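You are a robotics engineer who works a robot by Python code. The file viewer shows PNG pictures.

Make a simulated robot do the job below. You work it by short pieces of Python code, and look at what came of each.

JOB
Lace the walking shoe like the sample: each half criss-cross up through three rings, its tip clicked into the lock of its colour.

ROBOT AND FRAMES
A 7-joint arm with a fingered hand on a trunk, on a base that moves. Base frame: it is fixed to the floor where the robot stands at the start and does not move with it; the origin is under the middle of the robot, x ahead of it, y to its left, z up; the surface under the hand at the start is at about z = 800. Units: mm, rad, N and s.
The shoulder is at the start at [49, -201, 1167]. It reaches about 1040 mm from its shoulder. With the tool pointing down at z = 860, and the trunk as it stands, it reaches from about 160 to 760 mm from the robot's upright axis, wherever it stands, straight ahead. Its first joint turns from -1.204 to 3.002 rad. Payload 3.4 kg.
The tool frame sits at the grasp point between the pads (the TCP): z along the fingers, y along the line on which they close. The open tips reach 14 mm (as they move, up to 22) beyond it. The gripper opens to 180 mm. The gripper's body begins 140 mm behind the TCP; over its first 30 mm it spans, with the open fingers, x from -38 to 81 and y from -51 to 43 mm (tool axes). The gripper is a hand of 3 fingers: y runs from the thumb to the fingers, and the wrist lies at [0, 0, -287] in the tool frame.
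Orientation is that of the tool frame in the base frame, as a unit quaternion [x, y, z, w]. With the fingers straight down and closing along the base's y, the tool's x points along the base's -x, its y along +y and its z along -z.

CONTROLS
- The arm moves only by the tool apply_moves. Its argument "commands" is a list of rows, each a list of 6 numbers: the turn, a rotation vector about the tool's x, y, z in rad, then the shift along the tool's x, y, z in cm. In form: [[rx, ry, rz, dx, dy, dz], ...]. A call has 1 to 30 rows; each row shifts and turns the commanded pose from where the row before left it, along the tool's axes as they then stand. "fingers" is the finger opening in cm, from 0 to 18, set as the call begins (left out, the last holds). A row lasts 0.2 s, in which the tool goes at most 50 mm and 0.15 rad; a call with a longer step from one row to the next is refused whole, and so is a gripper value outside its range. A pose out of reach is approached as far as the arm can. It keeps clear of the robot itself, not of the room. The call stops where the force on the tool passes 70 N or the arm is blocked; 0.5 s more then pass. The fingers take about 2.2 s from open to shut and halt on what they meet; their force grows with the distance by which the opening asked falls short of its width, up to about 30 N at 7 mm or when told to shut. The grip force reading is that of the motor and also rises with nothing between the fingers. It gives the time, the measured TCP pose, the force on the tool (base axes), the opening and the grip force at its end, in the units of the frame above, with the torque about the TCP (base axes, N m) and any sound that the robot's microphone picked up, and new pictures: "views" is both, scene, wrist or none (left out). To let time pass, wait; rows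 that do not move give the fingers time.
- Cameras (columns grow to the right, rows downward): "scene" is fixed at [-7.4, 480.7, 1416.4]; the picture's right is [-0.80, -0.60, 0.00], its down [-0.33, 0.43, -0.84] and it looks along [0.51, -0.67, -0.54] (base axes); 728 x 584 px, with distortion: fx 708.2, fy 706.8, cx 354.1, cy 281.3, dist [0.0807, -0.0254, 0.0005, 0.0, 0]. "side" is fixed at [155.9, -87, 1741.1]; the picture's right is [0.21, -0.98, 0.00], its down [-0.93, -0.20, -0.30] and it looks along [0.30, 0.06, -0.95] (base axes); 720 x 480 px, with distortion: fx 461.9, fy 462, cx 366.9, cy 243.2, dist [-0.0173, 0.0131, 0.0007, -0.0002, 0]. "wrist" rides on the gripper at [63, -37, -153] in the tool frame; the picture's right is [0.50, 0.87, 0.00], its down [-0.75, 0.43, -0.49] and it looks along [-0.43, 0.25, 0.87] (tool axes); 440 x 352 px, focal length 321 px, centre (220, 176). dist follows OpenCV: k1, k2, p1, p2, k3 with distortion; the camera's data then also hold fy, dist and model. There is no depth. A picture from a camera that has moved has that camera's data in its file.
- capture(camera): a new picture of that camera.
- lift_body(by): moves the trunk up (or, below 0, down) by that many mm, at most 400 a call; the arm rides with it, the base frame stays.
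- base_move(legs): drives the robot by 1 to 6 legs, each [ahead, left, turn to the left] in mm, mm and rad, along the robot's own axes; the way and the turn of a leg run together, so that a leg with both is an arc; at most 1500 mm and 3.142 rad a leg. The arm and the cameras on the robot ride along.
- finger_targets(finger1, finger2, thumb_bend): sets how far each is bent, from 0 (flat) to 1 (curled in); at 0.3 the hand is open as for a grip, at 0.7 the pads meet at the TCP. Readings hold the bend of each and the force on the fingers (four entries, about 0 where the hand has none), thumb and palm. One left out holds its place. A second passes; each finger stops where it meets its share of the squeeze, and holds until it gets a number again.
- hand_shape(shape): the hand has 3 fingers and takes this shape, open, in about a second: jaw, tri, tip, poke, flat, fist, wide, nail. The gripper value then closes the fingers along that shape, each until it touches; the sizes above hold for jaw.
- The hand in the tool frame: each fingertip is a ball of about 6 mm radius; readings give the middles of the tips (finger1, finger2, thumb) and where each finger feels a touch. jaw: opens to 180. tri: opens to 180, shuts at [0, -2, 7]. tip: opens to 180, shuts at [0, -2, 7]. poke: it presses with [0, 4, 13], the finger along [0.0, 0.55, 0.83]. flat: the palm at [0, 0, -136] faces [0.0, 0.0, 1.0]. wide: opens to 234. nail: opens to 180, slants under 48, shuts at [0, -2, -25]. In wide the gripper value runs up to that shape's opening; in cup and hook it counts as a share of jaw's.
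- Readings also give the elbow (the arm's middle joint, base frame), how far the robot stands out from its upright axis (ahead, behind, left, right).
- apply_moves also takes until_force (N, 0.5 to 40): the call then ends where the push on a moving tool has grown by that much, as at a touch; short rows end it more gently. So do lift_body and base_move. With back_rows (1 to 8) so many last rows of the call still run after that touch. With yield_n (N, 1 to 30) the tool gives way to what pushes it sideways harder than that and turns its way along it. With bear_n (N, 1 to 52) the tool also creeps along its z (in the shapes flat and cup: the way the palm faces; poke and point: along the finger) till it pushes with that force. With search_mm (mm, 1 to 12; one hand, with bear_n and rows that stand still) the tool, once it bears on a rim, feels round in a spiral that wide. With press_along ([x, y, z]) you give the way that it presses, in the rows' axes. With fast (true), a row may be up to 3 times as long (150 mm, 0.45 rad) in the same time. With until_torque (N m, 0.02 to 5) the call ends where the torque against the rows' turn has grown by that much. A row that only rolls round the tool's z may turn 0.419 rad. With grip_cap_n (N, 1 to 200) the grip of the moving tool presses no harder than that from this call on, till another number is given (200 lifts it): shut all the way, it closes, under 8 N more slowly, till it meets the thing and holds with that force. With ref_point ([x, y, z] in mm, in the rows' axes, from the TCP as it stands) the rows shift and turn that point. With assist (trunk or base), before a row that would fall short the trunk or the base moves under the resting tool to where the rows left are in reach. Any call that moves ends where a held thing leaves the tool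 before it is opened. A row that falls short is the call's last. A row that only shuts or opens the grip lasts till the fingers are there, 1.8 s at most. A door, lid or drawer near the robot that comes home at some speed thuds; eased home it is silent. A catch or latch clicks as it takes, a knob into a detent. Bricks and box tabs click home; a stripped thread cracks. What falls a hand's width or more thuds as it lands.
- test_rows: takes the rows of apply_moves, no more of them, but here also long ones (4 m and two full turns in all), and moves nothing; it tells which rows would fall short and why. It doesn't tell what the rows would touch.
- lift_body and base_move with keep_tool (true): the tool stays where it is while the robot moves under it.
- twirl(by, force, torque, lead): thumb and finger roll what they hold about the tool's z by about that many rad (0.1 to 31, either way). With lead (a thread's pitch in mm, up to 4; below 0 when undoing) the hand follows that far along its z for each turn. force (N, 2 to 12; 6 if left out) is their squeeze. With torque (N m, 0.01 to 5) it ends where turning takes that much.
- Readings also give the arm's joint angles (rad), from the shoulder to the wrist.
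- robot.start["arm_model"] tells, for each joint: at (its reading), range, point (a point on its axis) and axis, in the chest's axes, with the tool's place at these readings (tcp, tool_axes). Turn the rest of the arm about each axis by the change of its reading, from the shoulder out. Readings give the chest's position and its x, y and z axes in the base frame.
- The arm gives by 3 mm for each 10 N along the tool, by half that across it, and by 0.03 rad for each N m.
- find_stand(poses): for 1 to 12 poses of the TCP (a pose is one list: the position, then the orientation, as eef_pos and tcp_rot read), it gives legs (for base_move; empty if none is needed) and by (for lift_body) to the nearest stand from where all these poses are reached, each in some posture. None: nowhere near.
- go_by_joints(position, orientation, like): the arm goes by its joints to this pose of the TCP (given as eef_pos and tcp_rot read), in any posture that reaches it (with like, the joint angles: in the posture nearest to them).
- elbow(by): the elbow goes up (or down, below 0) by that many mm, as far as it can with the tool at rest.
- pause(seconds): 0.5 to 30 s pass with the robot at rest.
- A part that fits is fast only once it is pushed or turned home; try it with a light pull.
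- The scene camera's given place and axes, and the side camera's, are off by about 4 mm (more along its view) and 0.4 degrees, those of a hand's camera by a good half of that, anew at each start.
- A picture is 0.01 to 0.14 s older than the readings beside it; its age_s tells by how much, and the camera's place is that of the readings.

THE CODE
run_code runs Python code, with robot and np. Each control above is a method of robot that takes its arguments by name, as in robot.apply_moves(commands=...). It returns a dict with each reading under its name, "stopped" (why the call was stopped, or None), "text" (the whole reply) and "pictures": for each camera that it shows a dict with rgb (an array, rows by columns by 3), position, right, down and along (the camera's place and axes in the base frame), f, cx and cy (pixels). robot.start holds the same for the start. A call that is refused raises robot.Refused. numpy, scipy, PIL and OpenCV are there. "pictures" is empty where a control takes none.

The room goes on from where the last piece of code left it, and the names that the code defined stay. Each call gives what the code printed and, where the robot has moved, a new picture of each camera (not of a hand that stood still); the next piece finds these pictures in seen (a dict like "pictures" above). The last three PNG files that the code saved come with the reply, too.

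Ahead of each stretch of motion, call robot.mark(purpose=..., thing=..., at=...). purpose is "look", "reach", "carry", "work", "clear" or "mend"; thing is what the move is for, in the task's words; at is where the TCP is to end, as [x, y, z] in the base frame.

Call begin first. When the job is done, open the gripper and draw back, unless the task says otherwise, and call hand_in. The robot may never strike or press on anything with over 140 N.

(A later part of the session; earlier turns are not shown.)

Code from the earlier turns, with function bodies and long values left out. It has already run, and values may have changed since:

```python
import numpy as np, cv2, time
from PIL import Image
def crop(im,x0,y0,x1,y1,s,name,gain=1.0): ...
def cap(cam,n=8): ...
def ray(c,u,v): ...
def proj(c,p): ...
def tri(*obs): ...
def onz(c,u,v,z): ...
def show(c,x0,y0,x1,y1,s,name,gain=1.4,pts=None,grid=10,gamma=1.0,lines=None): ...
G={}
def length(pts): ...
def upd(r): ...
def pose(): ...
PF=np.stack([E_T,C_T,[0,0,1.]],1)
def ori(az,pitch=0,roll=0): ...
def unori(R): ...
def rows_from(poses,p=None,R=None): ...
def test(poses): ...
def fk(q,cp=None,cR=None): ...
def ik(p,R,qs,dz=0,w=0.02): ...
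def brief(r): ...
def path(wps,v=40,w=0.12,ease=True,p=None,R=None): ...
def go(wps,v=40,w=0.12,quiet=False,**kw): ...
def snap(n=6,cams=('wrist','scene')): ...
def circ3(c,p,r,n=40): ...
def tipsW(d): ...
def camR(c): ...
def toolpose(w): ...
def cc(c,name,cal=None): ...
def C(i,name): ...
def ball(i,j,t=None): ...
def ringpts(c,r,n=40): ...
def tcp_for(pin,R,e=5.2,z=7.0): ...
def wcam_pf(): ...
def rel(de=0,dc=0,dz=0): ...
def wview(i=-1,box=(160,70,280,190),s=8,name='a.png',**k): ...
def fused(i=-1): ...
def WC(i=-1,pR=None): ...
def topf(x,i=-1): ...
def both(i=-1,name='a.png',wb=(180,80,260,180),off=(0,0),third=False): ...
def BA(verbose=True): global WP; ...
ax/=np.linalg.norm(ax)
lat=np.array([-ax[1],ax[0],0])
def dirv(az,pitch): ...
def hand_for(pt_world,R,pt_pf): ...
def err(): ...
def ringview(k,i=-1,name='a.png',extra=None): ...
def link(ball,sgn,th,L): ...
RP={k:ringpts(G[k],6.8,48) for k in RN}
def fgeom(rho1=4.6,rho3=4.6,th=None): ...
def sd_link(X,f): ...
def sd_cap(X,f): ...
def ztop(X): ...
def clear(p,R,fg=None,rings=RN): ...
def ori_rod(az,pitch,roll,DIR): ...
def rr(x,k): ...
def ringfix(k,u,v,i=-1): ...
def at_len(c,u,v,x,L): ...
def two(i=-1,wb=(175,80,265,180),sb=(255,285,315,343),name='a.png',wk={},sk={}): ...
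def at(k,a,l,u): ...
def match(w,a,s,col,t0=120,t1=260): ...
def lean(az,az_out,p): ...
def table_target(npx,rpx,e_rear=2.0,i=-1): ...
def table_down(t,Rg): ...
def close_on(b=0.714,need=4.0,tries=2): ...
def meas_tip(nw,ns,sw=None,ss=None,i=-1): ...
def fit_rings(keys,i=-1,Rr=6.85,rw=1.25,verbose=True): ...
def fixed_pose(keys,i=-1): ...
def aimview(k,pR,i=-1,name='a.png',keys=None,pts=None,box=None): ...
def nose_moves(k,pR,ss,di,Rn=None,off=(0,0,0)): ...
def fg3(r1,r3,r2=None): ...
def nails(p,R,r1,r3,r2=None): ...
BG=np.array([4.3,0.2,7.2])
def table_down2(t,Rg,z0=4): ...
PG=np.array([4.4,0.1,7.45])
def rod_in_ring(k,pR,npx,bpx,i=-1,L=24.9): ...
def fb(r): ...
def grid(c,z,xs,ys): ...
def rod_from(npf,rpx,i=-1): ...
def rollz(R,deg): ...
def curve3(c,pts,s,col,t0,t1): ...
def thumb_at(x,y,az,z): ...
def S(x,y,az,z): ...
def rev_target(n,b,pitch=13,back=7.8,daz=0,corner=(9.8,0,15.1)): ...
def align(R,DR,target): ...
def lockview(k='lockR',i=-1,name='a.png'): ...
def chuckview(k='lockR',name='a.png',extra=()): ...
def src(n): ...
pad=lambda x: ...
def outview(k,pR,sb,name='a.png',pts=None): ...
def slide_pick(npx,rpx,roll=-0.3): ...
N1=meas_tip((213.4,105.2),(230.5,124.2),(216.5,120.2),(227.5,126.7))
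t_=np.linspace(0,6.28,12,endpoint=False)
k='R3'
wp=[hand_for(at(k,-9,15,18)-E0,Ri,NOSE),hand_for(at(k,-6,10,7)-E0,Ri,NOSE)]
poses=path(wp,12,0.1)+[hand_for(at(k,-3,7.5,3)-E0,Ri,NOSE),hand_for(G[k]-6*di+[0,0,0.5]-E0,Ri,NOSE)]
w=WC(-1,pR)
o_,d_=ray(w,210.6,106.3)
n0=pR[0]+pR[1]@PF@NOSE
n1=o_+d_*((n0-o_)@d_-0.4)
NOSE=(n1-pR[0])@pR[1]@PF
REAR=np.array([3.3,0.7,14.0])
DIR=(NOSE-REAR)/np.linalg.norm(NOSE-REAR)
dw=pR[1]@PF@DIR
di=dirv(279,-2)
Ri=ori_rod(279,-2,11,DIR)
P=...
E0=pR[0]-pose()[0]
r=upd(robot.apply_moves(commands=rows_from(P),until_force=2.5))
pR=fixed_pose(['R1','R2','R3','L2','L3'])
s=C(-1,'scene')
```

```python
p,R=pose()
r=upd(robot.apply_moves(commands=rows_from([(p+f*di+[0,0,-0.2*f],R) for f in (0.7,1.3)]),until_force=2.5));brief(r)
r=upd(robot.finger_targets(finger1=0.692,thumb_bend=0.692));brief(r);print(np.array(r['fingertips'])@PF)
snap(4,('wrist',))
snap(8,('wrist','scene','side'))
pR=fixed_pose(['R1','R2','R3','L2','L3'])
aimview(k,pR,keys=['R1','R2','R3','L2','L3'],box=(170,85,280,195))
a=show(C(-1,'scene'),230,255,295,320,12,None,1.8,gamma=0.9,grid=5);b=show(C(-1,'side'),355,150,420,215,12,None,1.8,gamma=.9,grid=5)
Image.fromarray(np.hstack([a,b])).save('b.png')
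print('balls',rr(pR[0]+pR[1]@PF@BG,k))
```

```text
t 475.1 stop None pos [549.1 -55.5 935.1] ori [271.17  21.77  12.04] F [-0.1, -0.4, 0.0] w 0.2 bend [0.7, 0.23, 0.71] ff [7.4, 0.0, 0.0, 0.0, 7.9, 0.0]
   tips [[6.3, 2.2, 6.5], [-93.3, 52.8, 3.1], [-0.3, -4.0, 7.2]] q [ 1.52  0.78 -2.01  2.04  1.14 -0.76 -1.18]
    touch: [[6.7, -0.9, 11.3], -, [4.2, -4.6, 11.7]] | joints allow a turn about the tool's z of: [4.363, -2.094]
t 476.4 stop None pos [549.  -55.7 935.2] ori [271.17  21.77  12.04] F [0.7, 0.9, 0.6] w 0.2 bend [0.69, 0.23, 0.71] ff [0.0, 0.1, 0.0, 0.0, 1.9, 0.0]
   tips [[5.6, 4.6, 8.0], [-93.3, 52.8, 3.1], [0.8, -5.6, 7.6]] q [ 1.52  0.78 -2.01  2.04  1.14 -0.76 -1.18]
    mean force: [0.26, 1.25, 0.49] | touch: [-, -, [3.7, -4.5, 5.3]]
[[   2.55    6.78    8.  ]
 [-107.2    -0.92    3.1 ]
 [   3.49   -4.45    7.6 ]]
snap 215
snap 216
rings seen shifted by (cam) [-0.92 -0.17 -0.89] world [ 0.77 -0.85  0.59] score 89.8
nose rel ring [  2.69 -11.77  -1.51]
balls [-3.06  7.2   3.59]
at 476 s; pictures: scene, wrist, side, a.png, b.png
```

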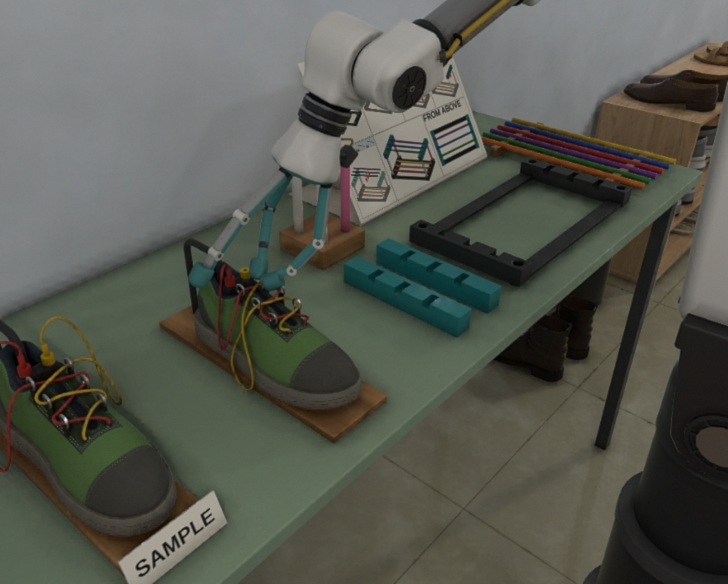

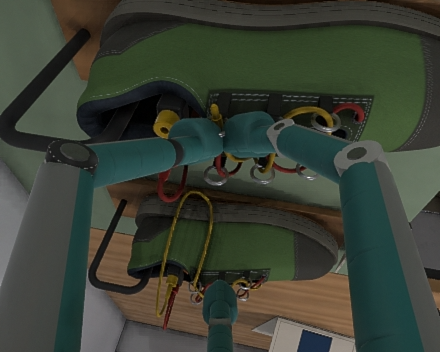

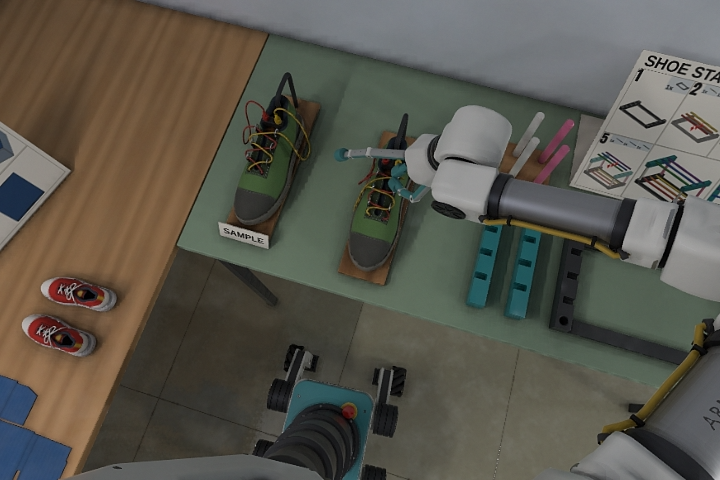

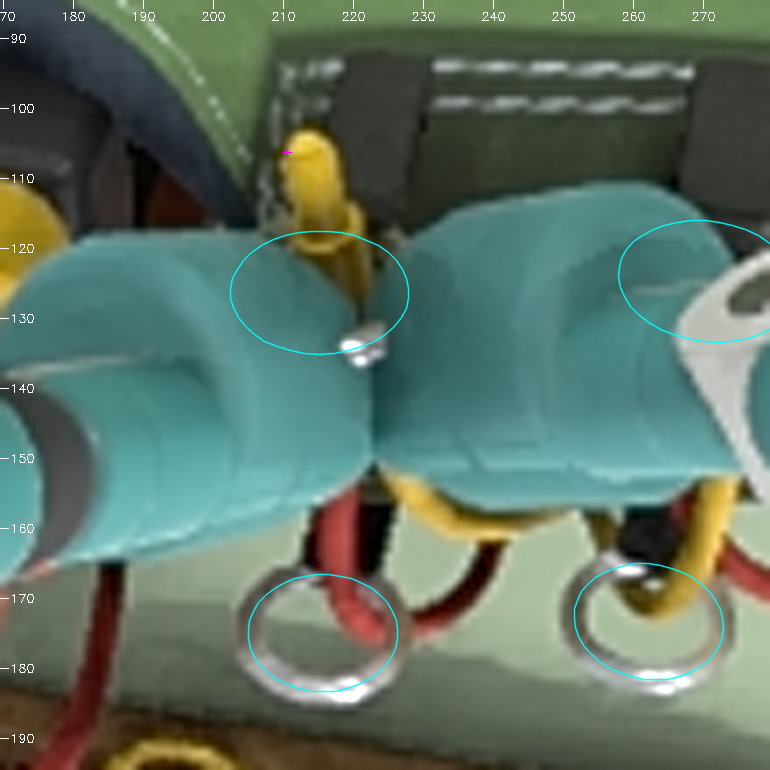

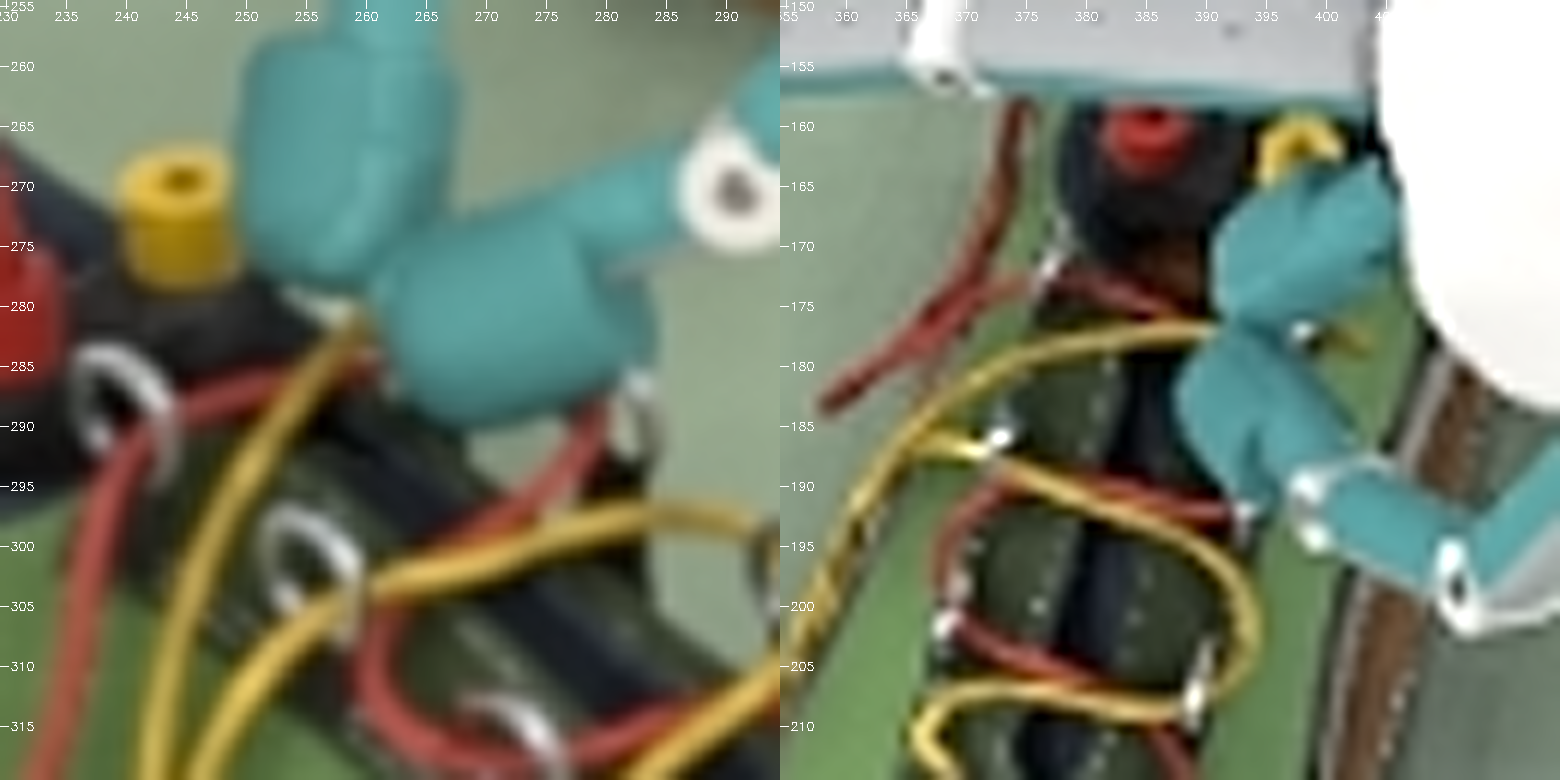

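```python
p,R=pose()
r=upd(robot.apply_moves(commands=rows_from([(p+f*lat+0.25*f*ax+[0,0,0.25*f],R) for f in (1.2,2.4,3.2,3.2,3.2)])));brief(r);print(np.array(r['fingertips'])@PF)
snap(4,('wrist',))
snap(8,('wrist','scene','side'))
pR=fixed_pose(['R1','R2','R3','L2','L3'])
aimview(k,pR,keys=['R1','R2','R3','L2','L3'],box=(170,85,280,195))
a=show(C(-1,'scene'),230,255,295,320,12,None,1.8,gamma=0.9,grid=5);b=show(C(-1,'side'),355,150,420,215,12,None,1.8,gamma=.9,grid=5)
Image.fromarray(np.hstack([a,b])).save('b.png')
print('balls',rr(pR[0]+pR[1]@PF@BG,k))
```

```text
t 477.6 stop None pos [550.7 -52.9 935.9] ori [271.17  21.77  12.04] F [0.2, 0.7, -0.1] w 0.3 bend [0.69, 0.23, 0.69] ff [0.0, 0.1, 0.1, 0.1, 0.0, 0.0]
   tips [[7.5, 4.1, 7.7], [-93.3, 52.8, 3.1], [-0.2, -8.6, 7.8]] q [ 1.51  0.77 -2.01  2.03  1.14 -0.76 -1.18]
    mean force: [-0.21, 0.03, -0.29] | joints allow a turn about the tool's z of: [4.363, -2.094]
[[   4.45    7.3     7.7 ]
 [-107.2    -0.92    3.1 ]
 [   4.13   -7.55    7.8 ]]
snap 217
snap 218
rings seen shifted by (cam) [-1.51  0.35 -0.46] world [ 1.37 -0.22  0.84] score 105.1
nose rel ring [ 3.22 -9.49 -1.52]
balls [-2.54  9.49  3.57]
at 478 s; pictures: scene, wrist, side, a.png, b.png
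```

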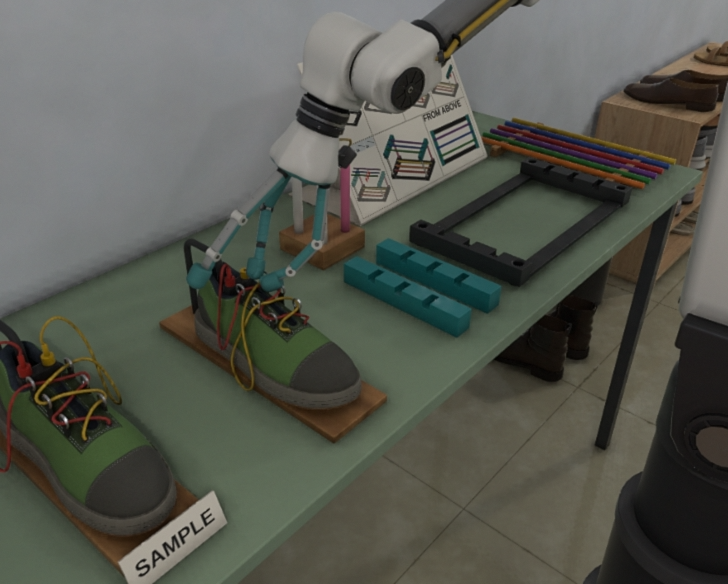

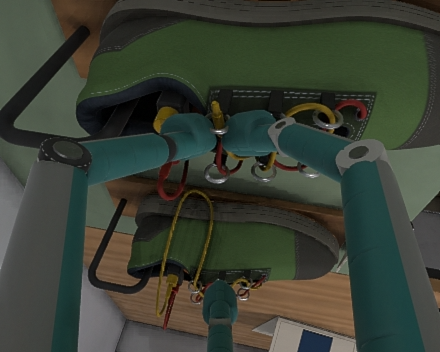

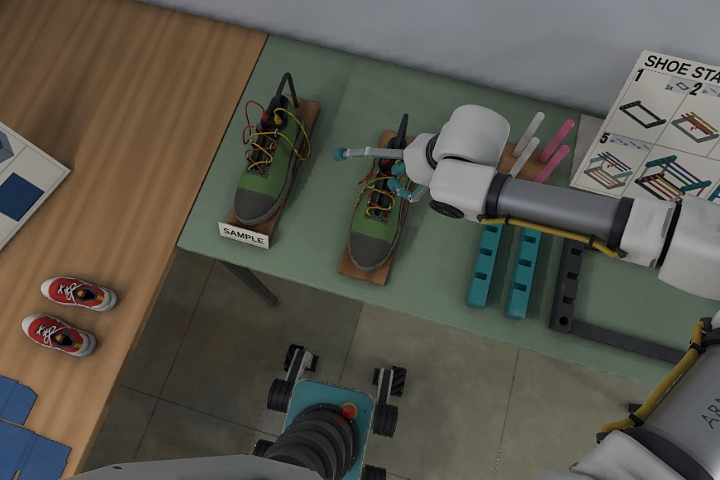

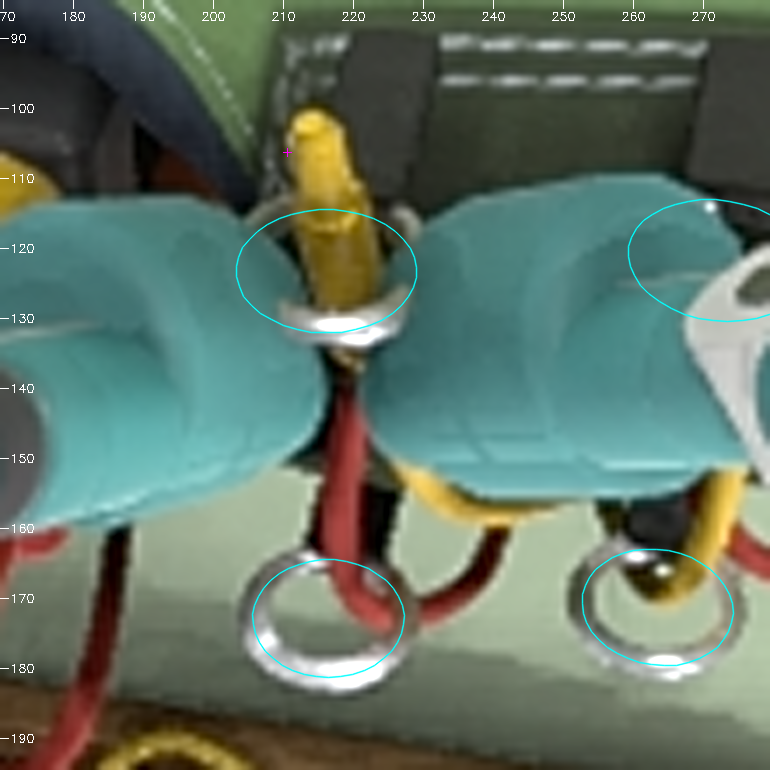

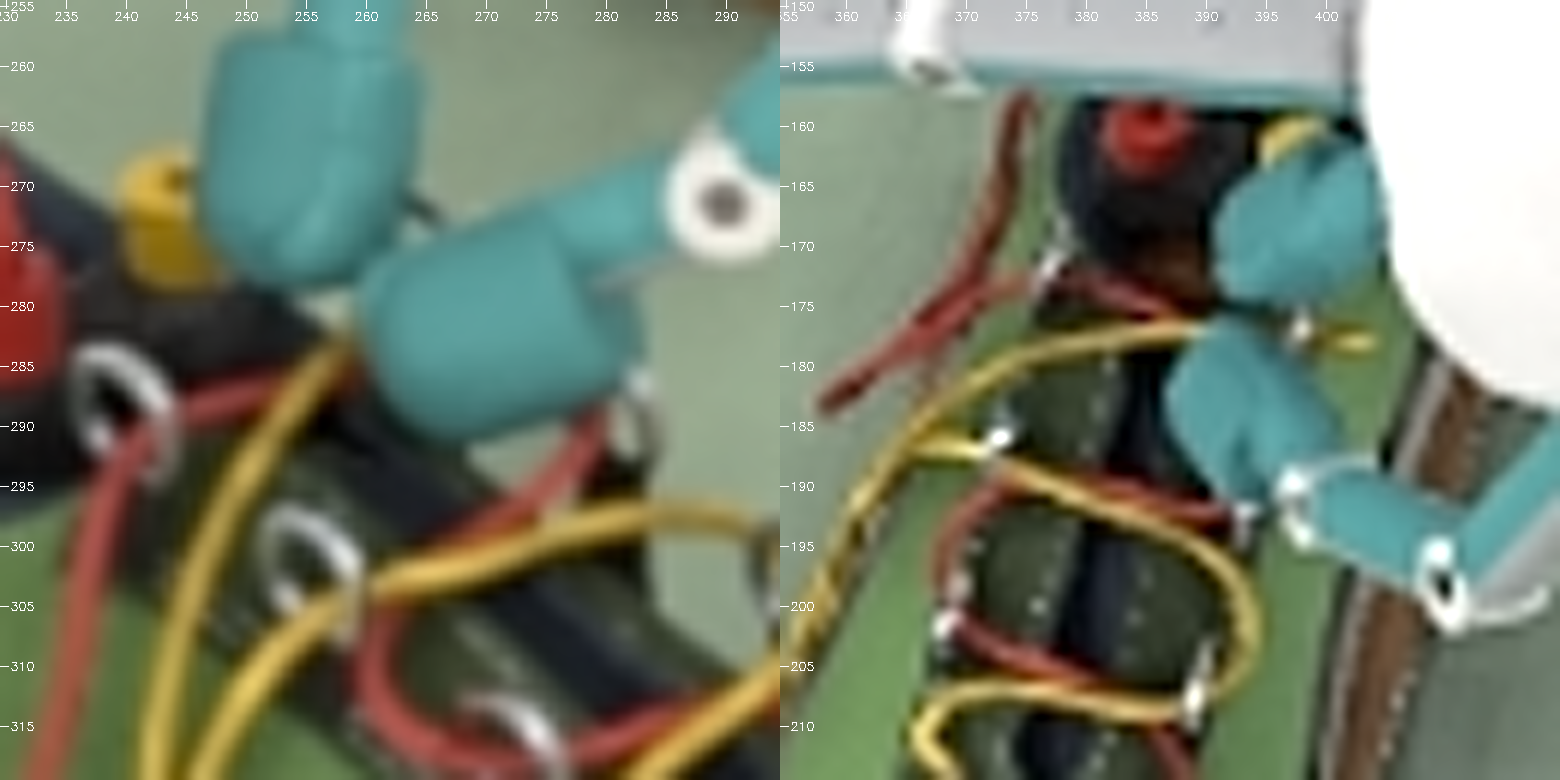

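```python
w=WC(-1,pR);s=C(-1,'scene');sd=C(-1,'side')
n,e=tri((w,213.6,100.5),(sd,404.1,178.0));print('nose',rr(n,k),e)
n2,b2,d2=rod_in_ring(k,pR,(213.6,100.5),(221,136))
for uv in ((389.5,176.9),(387,177),(384,177.3),(381,177.8),(377,178.6),(373,180)):
    x,sc,q=match(sd,uv,s,'y',880,925);print(uv,rr(x,k),round(float(sc)),q,proj(w,x))
print(ztop(np.array([at(k,a_,l_,0) for a_,l_ in ((-3,17),(4,17),(-10,17),(5,8),(-9,8),(-4,21))]))-G[k][2])
```

```text
nose [  2.53 -12.26  -2.37] [0.8, 0.8]
n [  1.82 -12.69  -2.44] b [-2.23 11.87 -2.81] az 275.36922612657287 down -0.859459359302442 cost 1.423422850212143e-20
(389.5, 176.9) [ 1.18 16.47 -9.87] 44 [255.02 287.09] [217.52 132.46]
(387, 177) [-1.34 20.95 -7.92] 46 [253.61 287.96] [220.98 140.77]
(384, 177.3) [ -0.51  27.03 -14.47] 52 [249.98 293.91] [221.57 140.08]
(381, 177.8) [-5.37 31.96 -9.9 ] 47 [249.34 293.96] [227.68 151.89]
(377, 178.6) [ -7.05  39.53 -14.61] 42 [245.98 299.99] [231.17 154.93]
(373, 180) [-20.19  44.22   2.83] 46 [249.08 294.  ] [246.73 183.39]
[-11.64 -11.11 -12.96 -13.46 -15.13 -11.59]
at 478 s; pictures: none, as the robot has not moved
```

```python
E0=pR[0]-pose()[0]
W=[((-2.7,12.5,4.0),273,16,12),((-3.0,15.8,3.6),275,10,12),((-3.2,17.2,1.8),276,4,12),((-3.1,16.6,-0.4),276,-0.5,12)]
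W2=[((-2.7,14.4,-1.2),275,-3,12),((-2.2,12.4,-1.4),274,-4,12),((-1.8,10.8,-1.4),274,-4,12),((-1.4,9.6,-1.4),273,-4,12),((-1.2,8.7,-1.4),273,-4,12),((-1.0,8.1,-1.4),273,-4,12)]
wp=[hand_for(at(k,*o)-E0,ori(a_,pi_,ro),BG) for o,a_,pi_,ro in W+W2]
for p_,R_ in wp: print([v[0] for v in clear(p_+E0,R_,fg=fg3(8.6,8.6,107),rings=['R2','R3','lockY','tipR']).values()],nails(p_+E0,R_,8.6,8.6),np.round(p_+R_@PF@np.array([-107,0,3.])))
robot.mark(purpose='work',thing='yellow tip through the third right ring',at=[float(x) for x in wp[-1][0]])
r=upd(robot.apply_moves(commands=rows_from(wp),until_force=2.2));brief(r)
snap(6,('wrist','scene'))
pR=fixed_pose(['L2','L3','R1','R2','R3'])
aimview(k,pR,keys=['L2','L3','R1','R2','R3'],box=(150,75,290,215))
show(C(-1,'scene'),230,250,300,320,12,'b.png',1.8,gamma=0.9,grid=5)
print('balls',rr(pR[0]+pR[1]@PF@BG,k))
```

```text
[5.7, 4.0, 12.0, 23.8, 10.0] [array([8.2, 9. ]), array([10.7,  9. ])] [546.  54. 963.]
[7.1, 6.8, 12.8, 20.6, 9.2] [array([7.4, 7.9]), array([9.8, 8.2])] [542.  60. 951.]
[7.0, 7.8, 12.9, 18.1, 7.3] [array([5.8, 5.6]), array([7.6, 6.5])] [540.  64. 938.]
[5.7, 7.2, 11.9, 17.2, 5.2] [array([4.2, 3.1]), array([5. , 4.9])] [540.  64. 927.]
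[4.5, 5.3, 10.7, 18.4, 4.7] [array([4.3, 2.3]), array([4. , 4.9])] [542.  62. 921.]
[3.9, 3.6, 9.9, 19.9, 4.8] [array([4.9, 2.3]), array([3.9, 5.5])] [544.  60. 919.]
[3.5, 2.0, 9.4, 21.2, 5.1] [array([5.5, 2.5]), array([4.1, 6.2])] [544.  58. 919.]
[3.4, 0.9, 9.0, 22.4, 5.3] [array([6. , 2.7]), array([4.4, 6.8])] [547.  57. 919.]
[3.3, 0.0, 8.8, 23.1, 5.5] [array([6.5, 3. ]), array([4.6, 7.2])] [547.  56. 919.]
[3.3, -0.6, 8.6, 23.6, 5.6] [array([6.8, 3.1]), array([4.7, 7.5])] [547.  55. 919.]
t 479.8 stop None pos [550.6 -49.6 929.2] ori [273.21  -4.25  12.22] F [-0.2, 0.2, 0.8] w 0.3 bend [0.69, 0.23, 0.69] ff [0.0, 0.1, 0.0, 0.1, 0.0, 0.0]
   tips [[7.5, 4.1, 7.7], [-93.3, 52.8, 3.1], [-0.2, -8.6, 7.8]] q [ 1.62  0.46 -2.1   1.97  1.16 -1.16 -1.04]
    joints allow a turn about the tool's z of: [4.887, -2.094]
snap 219
rings seen shifted by (cam) [-0.46 -0.15 -0.59] world [ 0.38 -0.36  0.56] score 65.9
nose rel ring [ 5.25 -9.36  3.59]
balls [-1.22  9.66 -0.34]
at 480 s; pictures: scene, wrist, side, a.png, b.png
```

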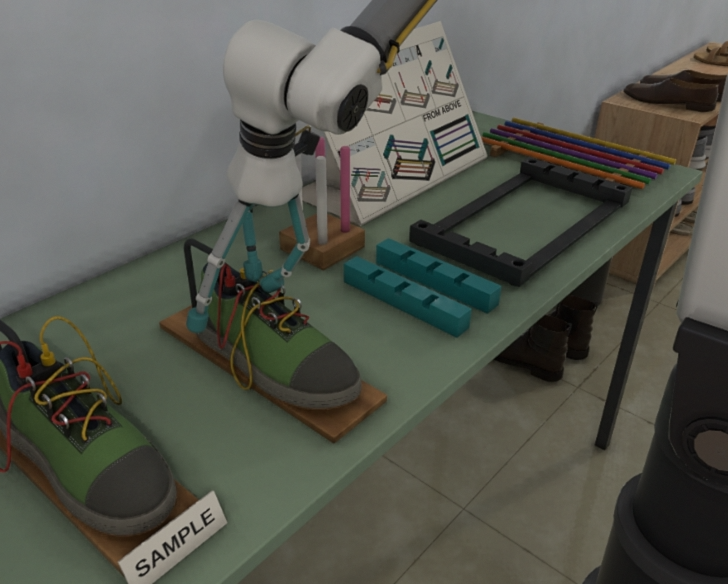

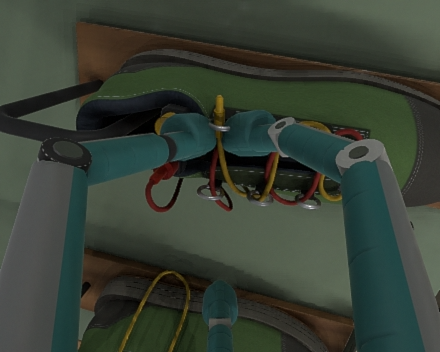

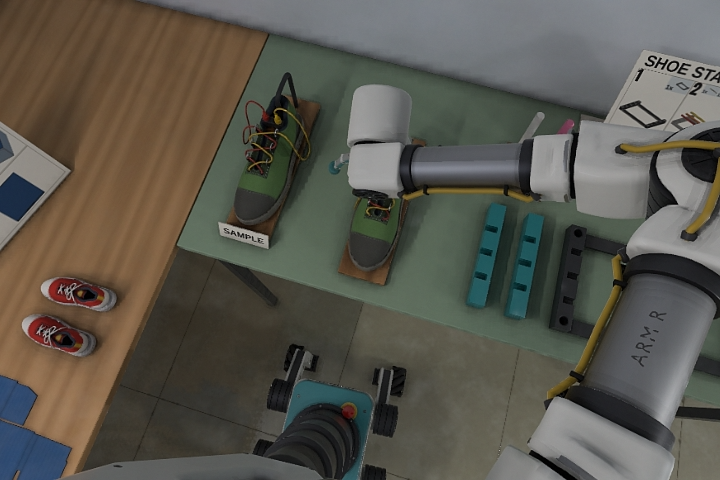

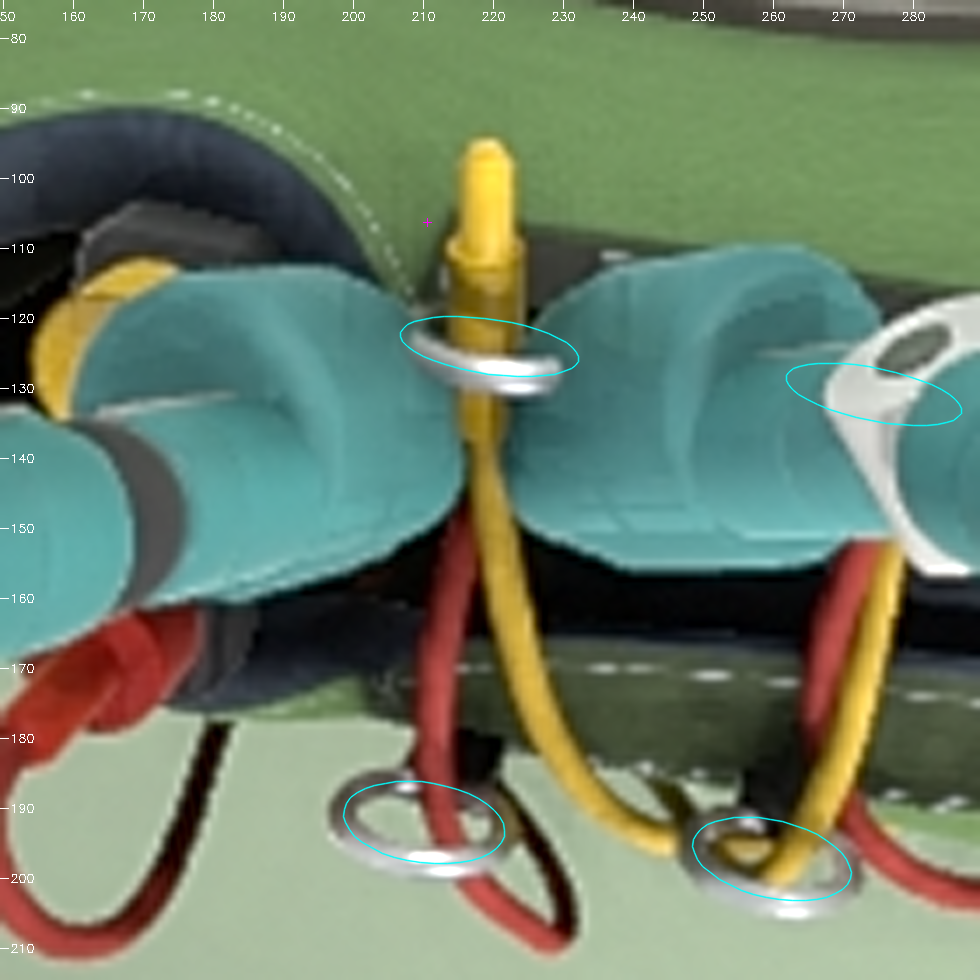

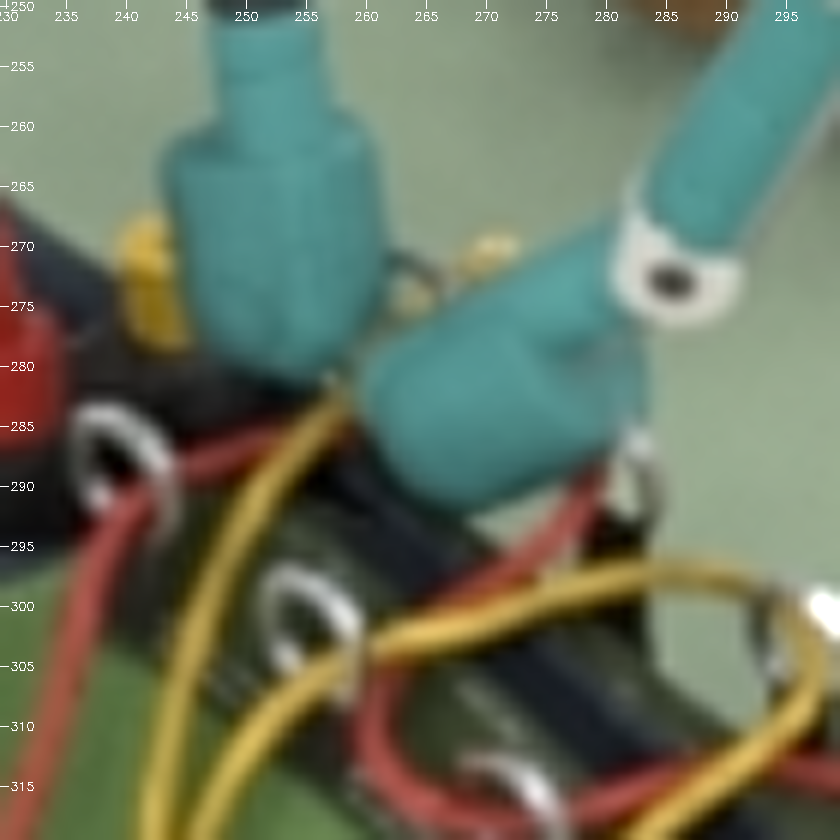

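```python
w=WC(-1,pR);s=C(-1,'scene')
n,e=tri((w,219.0,94.4),(s,272.5,269.3));print('nose',rr(n,k),e)
n2,b2,d2=rod_in_ring(k,pR,(219.0,94.4),(218.5,138.3))
for y in at_len(w,218.5,138.3,n,24.7): print('rear',rr(y,k),(y-pR[0])@pR[1]@PF)
```

```text
nose [  1.98 -15.82   2.03] [0.1, 0.1]
n [  4.44 -12.9  -10.65] b [-1.19  6.78  3.53] az 281.9562017928091 down 34.7036124185294 cost 3.6580625640575744e-22
rear [-0.37  8.55 -1.27] [ 5.44 -0.27  8.35]
rear [-3.85  1.02 19.13] [ 13.97  -0.16 -11.96]
at 480 s; pictures: none, as the robot has not moved
```

```python
p,R=pose();d_=dirv(272,20)
r=upd(robot.apply_moves(commands=rows_from([(p+f*d_,R) for f in (0.8,1.5,2.1)]),until_force=2.0));brief(r)
snap(6,('wrist','scene'))
pR=fixed_pose(['L2','L3','R1','R2','R3'])
outview(k,pR,(250,255,285,290))
print('balls',rr(pR[0]+pR[1]@PF@BG,k))
```

```text
t 481.2 stop None pos [551.1 -50.8 928.3] ori [273.31  -4.26  12.21] F [-0.3, 1.2, 0.6] w 0.3 bend [0.69, 0.23, 0.69] ff [1.3, 0.0, 0.0, 0.0, 0.1, 0.0]
   tips [[6.3, 5.1, 7.9], [-93.3, 52.8, 3.1], [-0.1, -8.3, 7.5]] q [ 1.62  0.46 -2.1   1.97  1.16 -1.16 -1.04]
    touch: [[12.0, 1.1, 6.0], -, -] | joints allow a turn about the tool's z of: [4.887, -2.094]
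snap 220
rings seen shifted by (cam) [-1.05  0.13 -0.03] world [1.   0.18 0.3 ] score 58.4
balls [-1.54  7.84 -0.89]
at 482 s; pictures: scene, wrist, side, a.png
```

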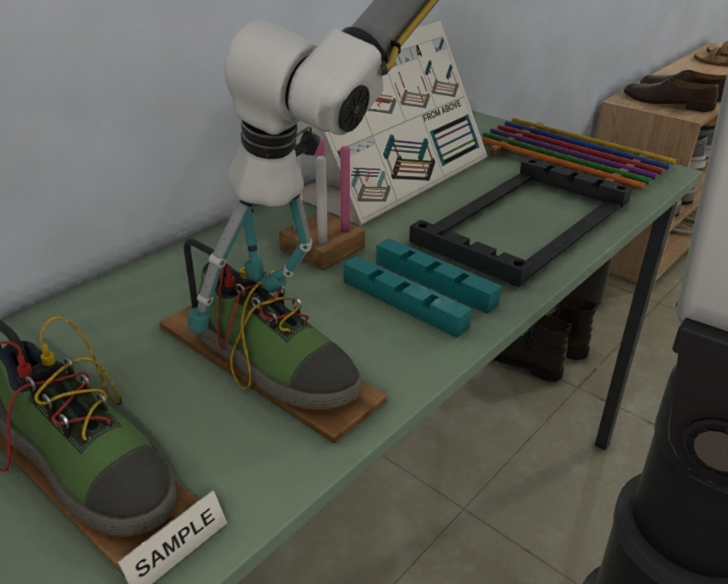

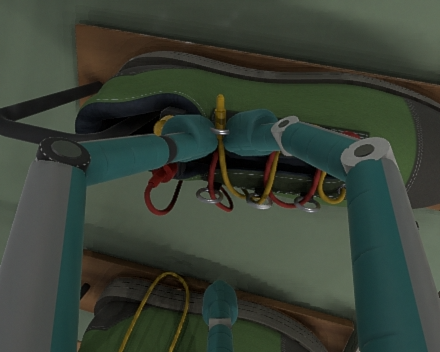

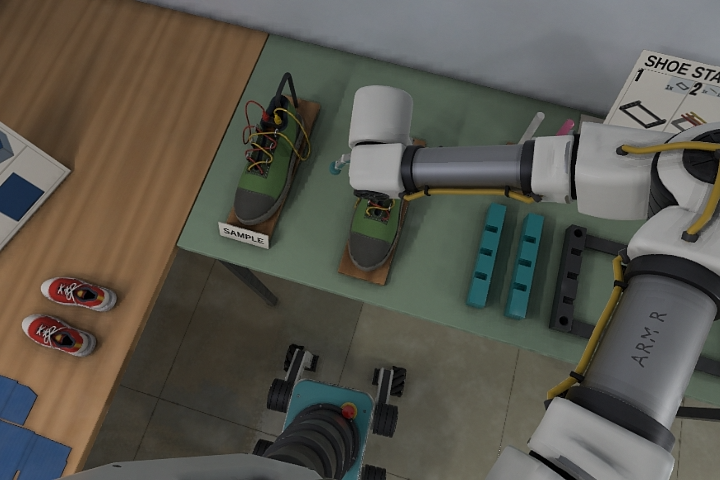

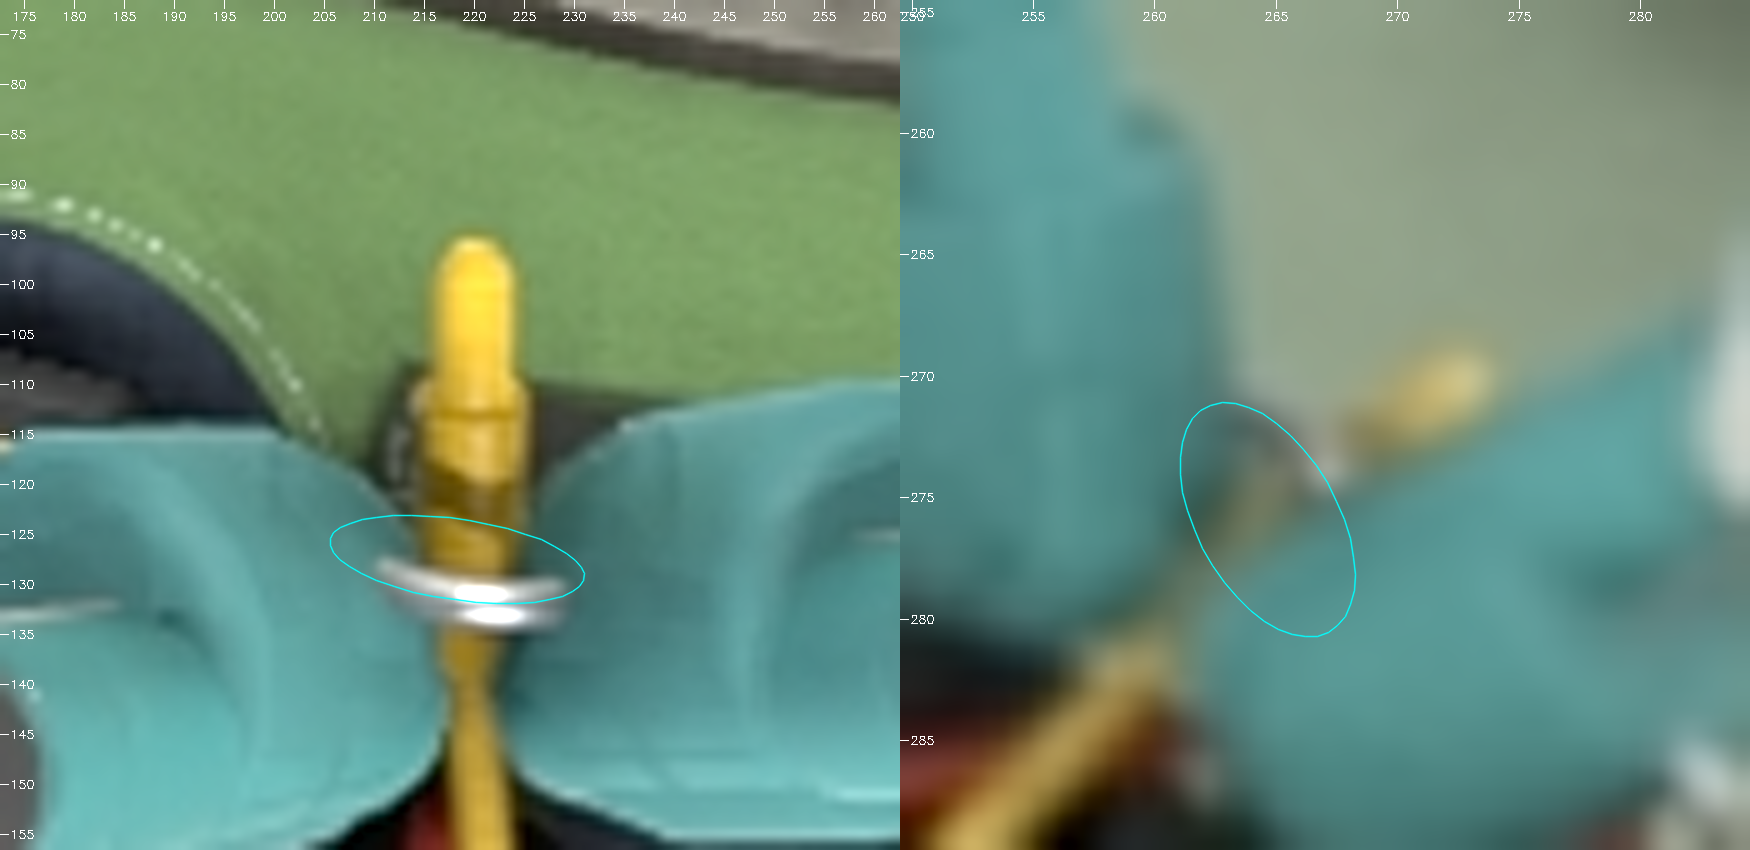

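```python
E0=pR[0]-pose()[0];Rq=pose()[1];Rh=ori(272,3,12)
robot.mark(purpose='reach',thing='yellow tip outside the third right ring',at=[float(x) for x in hand_for(at(k,1.5,-12.5,-2),Rh,BG)[0]])
r=upd(robot.finger_targets(finger1=0.678,thumb_bend=0.678));brief(r)
first=[hand_for(at(k,-1.8,10.6,0.8)-E0,Rq,BG),hand_for(at(k,-2.0,12.0,5)-E0,Rq,BG)]
wp=[hand_for(at(k,-2.0,11.5,17)-E0,Rq,BG),hand_for(at(k,-0.5,0,21)-E0,Rh,BG),hand_for(at(k,1,-11.5,15)-E0,Rh,BG)]
poses=first+path(wp,9,0.08,p=first[-1][0],R=Rq)
print([[v[0] for v in clear(p_+E0,R_,fg=fg3(12,12,107),rings=['R2','R3','lockY']).values()][:3] for p_,R_ in poses])
r=upd(robot.apply_moves(commands=rows_from(poses),grip_cap_n=3));brief(r)
if r['stopped'] and 'held thing' in r['stopped']:
    p,R=pose();rest=[q for q in [first[-1]] if q[0][2]>p[2]+1.5]
    r=upd(robot.apply_moves(commands=rows_from(path(rest+wp,9,0.08))));brief(r)
snap(8,('wrist','scene'))
pR=fixed_pose(['R1','R2','R3','L1','L2','L3'])
outview(k,pR,(250,255,285,290))
```

```text
t 483.8 stop None pos [550.6 -50.7 928.3] ori [273.21  -4.25  12.22] F [-2.0, 1.8, 0.1] w 4.0 bend [0.69, 0.23, 0.66] ff [2.1, 0.0, 0.0, 0.1, 0.1, 0.1]
   tips [[7.6, 4.4, 8.0], [-93.3, 52.8, 3.1], [0.6, -12.3, 6.8]] q [ 1.62  0.46 -2.1   1.97  1.16 -1.16 -1.04]
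    mean force: [-1.09, 2.1, 0.34] | touch: [[11.7, 0.0, 7.5], -, -]
[[3.0, 1.4, 8.2], [6.7, 3.0, 10.5], [9.7, 3.8, 12.6], [15.7, 7.6, 18.1], [16.5, 6.6, 19.3], [18.1, 7.5, 21.0], [17.9, 7.8, 20.3], [18.7, 9.4, 20.6]]
t 485.9 stop None pos [553.4 -72.9 945.5] ori [271.94   3.4   11.78] F [0.1, 0.1, 0.1] w 7.3 bend [0.67, 0.23, 0.66] ff [0.0, 0.0, 0.0, 0.1, 0.0, 0.1]
   tips [[10.6, 5.6, 7.2], [-93.3, 52.8, 3.1], [0.6, -12.3, 6.8]] q [ 1.64  0.6  -2.08  2.02  1.18 -1.05 -1.1 ]
    joints allow a turn about the tool's z of: [4.887, -2.094]
snap 221
rings seen shifted by (cam) [-0.61 -0.53  0.58] world [ 0.76 -0.11 -0.63] score 114.3
at 486 s; pictures: scene, wrist, side, a.png
```

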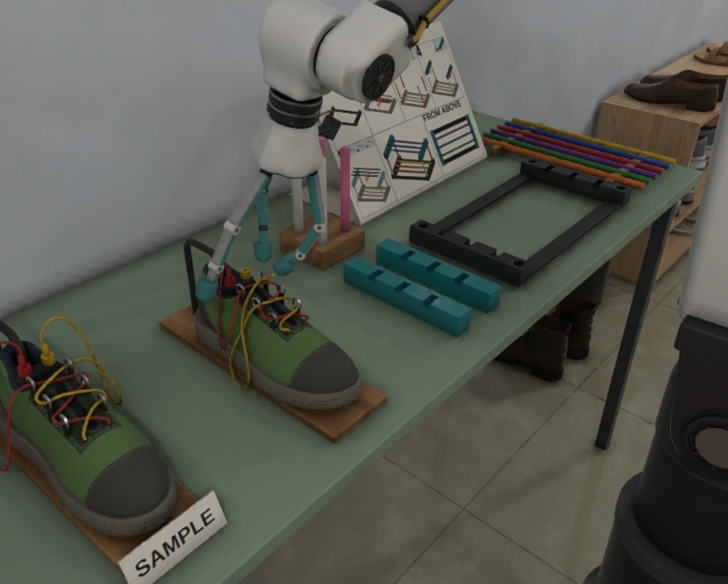

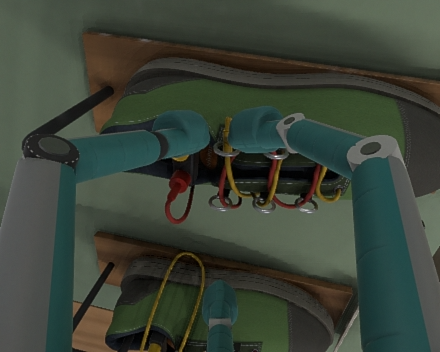

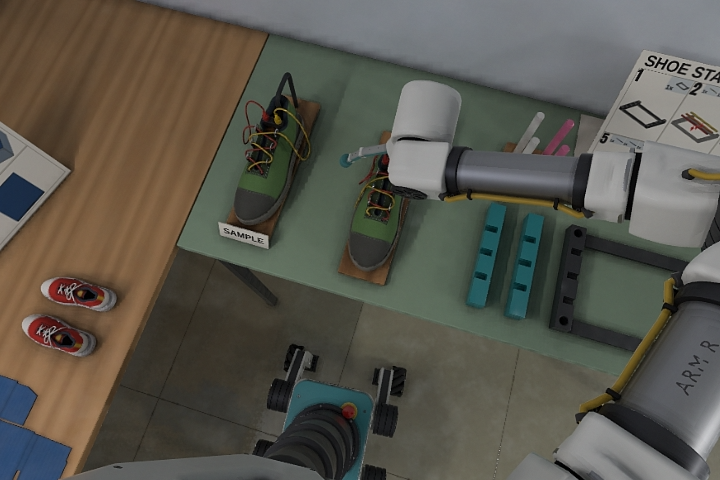

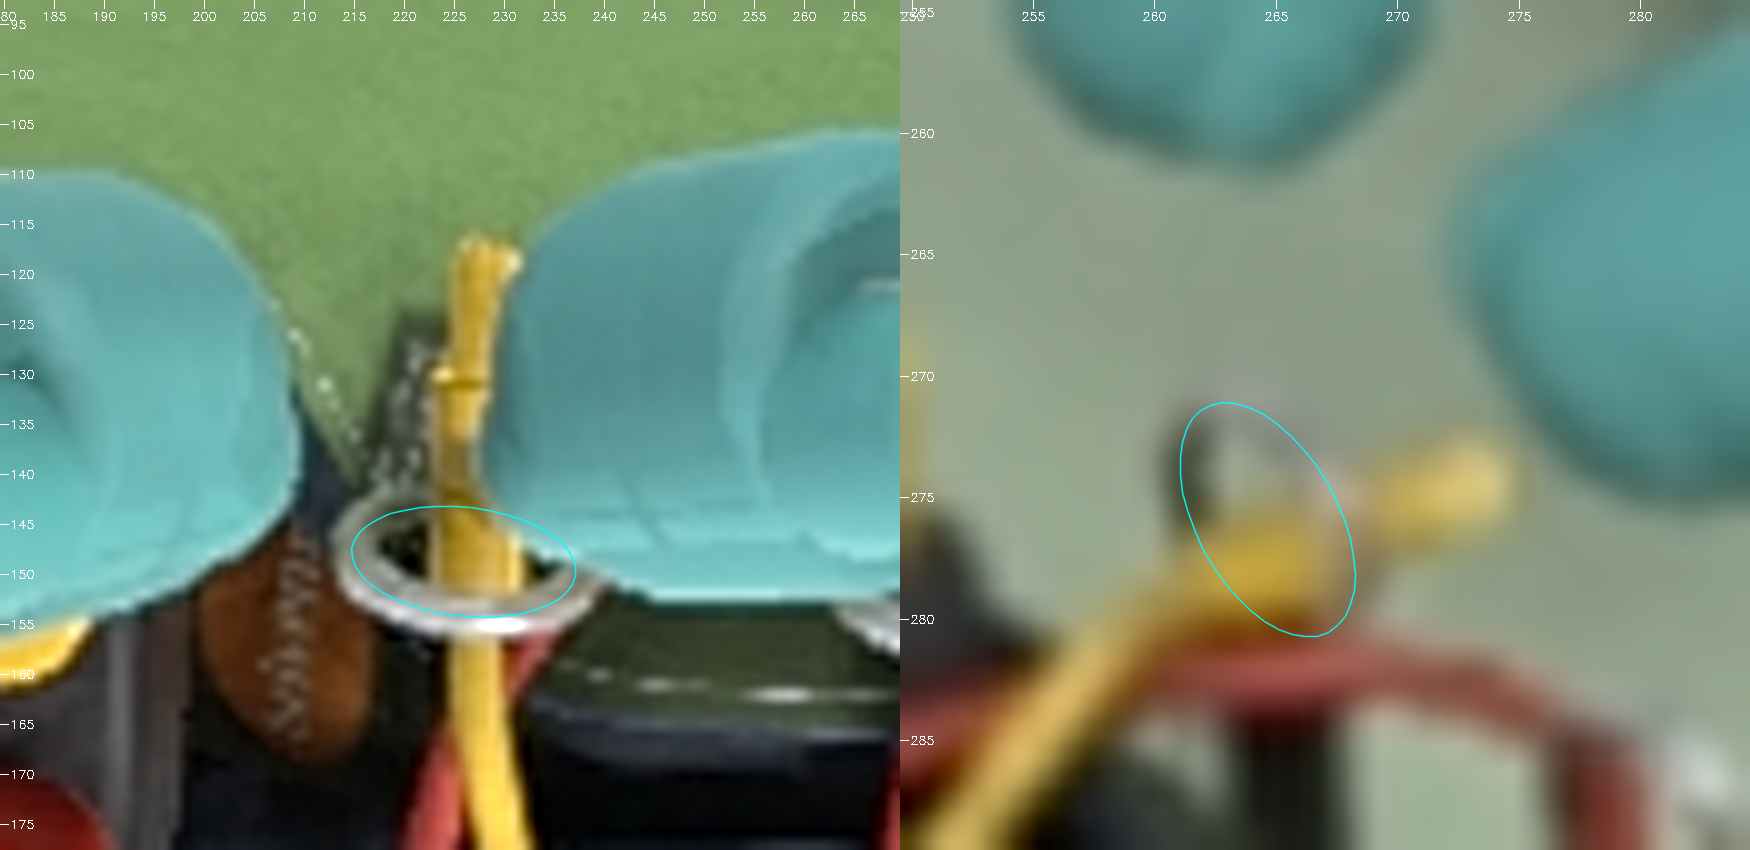

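```python
w=WC(-1,pR);s=C(-1,'scene')
n,e=tri((w,228.4,116.2),(s,274.7,274.0));print('nose',rr(n,k),e)
b,e=tri((w,227.0,155.0),(s,261.8,279.0));print('rear',rr(b,k),e,np.linalg.norm(n-b))
dr=(n-b)/np.linalg.norm(n-b);azr=np.degrees(np.arctan2(dr[1],dr[0]))%360;pit=-np.degrees(np.arcsin(dr[2]));print(azr,pit)
gp=n-5.0*dr;print('grip',rr(gp,k))
Rh=ori(azr,4,12);E0=pR[0]-pose()[0]
p_,R_=hand_for(gp,Rh,PG);print([{j:v[0] for j,v in clear(p_,R_,fg=fg3(x,x,107),rings=['R2','R3','lockY']).items()} for x in (12.5,8)],np.round(p_+R_@PF@np.array([-107,0,3.])))
tg=hand_for(gp-E0,Rh,PG)
wp=[(tg[0]+Rh@PF@np.array([0,0,-9.]),Rh),tg]
if 15.5<-rr(n,k)[1]<20 and pit<20:
    robot.mark(purpose='reach',thing='yellow tip outside the third right ring',at=[float(x) for x in tg[0]])
    r=go(wp,v=6,until_force=2.5)
    snap(8,('wrist','scene'))
    pR=fixed_pose(['R1','R2','R3','L1','L2','L3'])
    outview(k,pR,(250,255,290,295),pts=np.array([n,gp,pR[0]+pR[1]@PF@PG]))
    print('grip pt in pinch frame',(gp-pR[0])@pR[1]@PF,'nose',(n-pR[0])@pR[1]@PF, 'by fused pose',topf(gp))
```

```text
nose [  1.38 -18.44  -6.23] [0.2, 0.2]
rear [-0.75  5.56 -1.88] [0.2, 0.2] 24.486335379599865
271.05733771535836 10.244545373863323
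grip [  0.94 -13.54  -5.34]
[{'R2': 13.1, 'R3': 8.0, 'lockY': 15.8, 'top': 13.5}, {'R2': 13.2, 'R3': 5.3, 'lockY': 16.8, 'top': 12.1}] [549.  34. 930.]
t 487.4 stop None pos [549.6 -74.4 925.4] ori [271.06   3.76  12.  ] F [-0.4, 0.9, -0.1] w 7.3 bend [0.67, 0.23, 0.66] ff [0.0, 0.1, 0.1, 0.0, 0.0, 0.1]
   tips [[10.6, 5.6, 7.2], [-93.3, 52.8, 3.1], [0.6, -12.3, 6.8]] q [ 1.59  0.61 -2.09  2.01  1.12 -1.03 -1.07]
    joints allow a turn about the tool's z of: [5.585, -2.094]
snap 222
rings seen shifted by (cam) [ 0.53  0.03 -0.85] world [-0.67 -0.44  0.6 ] score 183.0
grip pt in pinch frame [ 3.52 -0.2   6.5 ] nose [ 8.48 -0.08  7.06] by fused pose [ 3.13 -0.73  7.26]
at 487 s; pictures: scene, wrist, side, a.png
```

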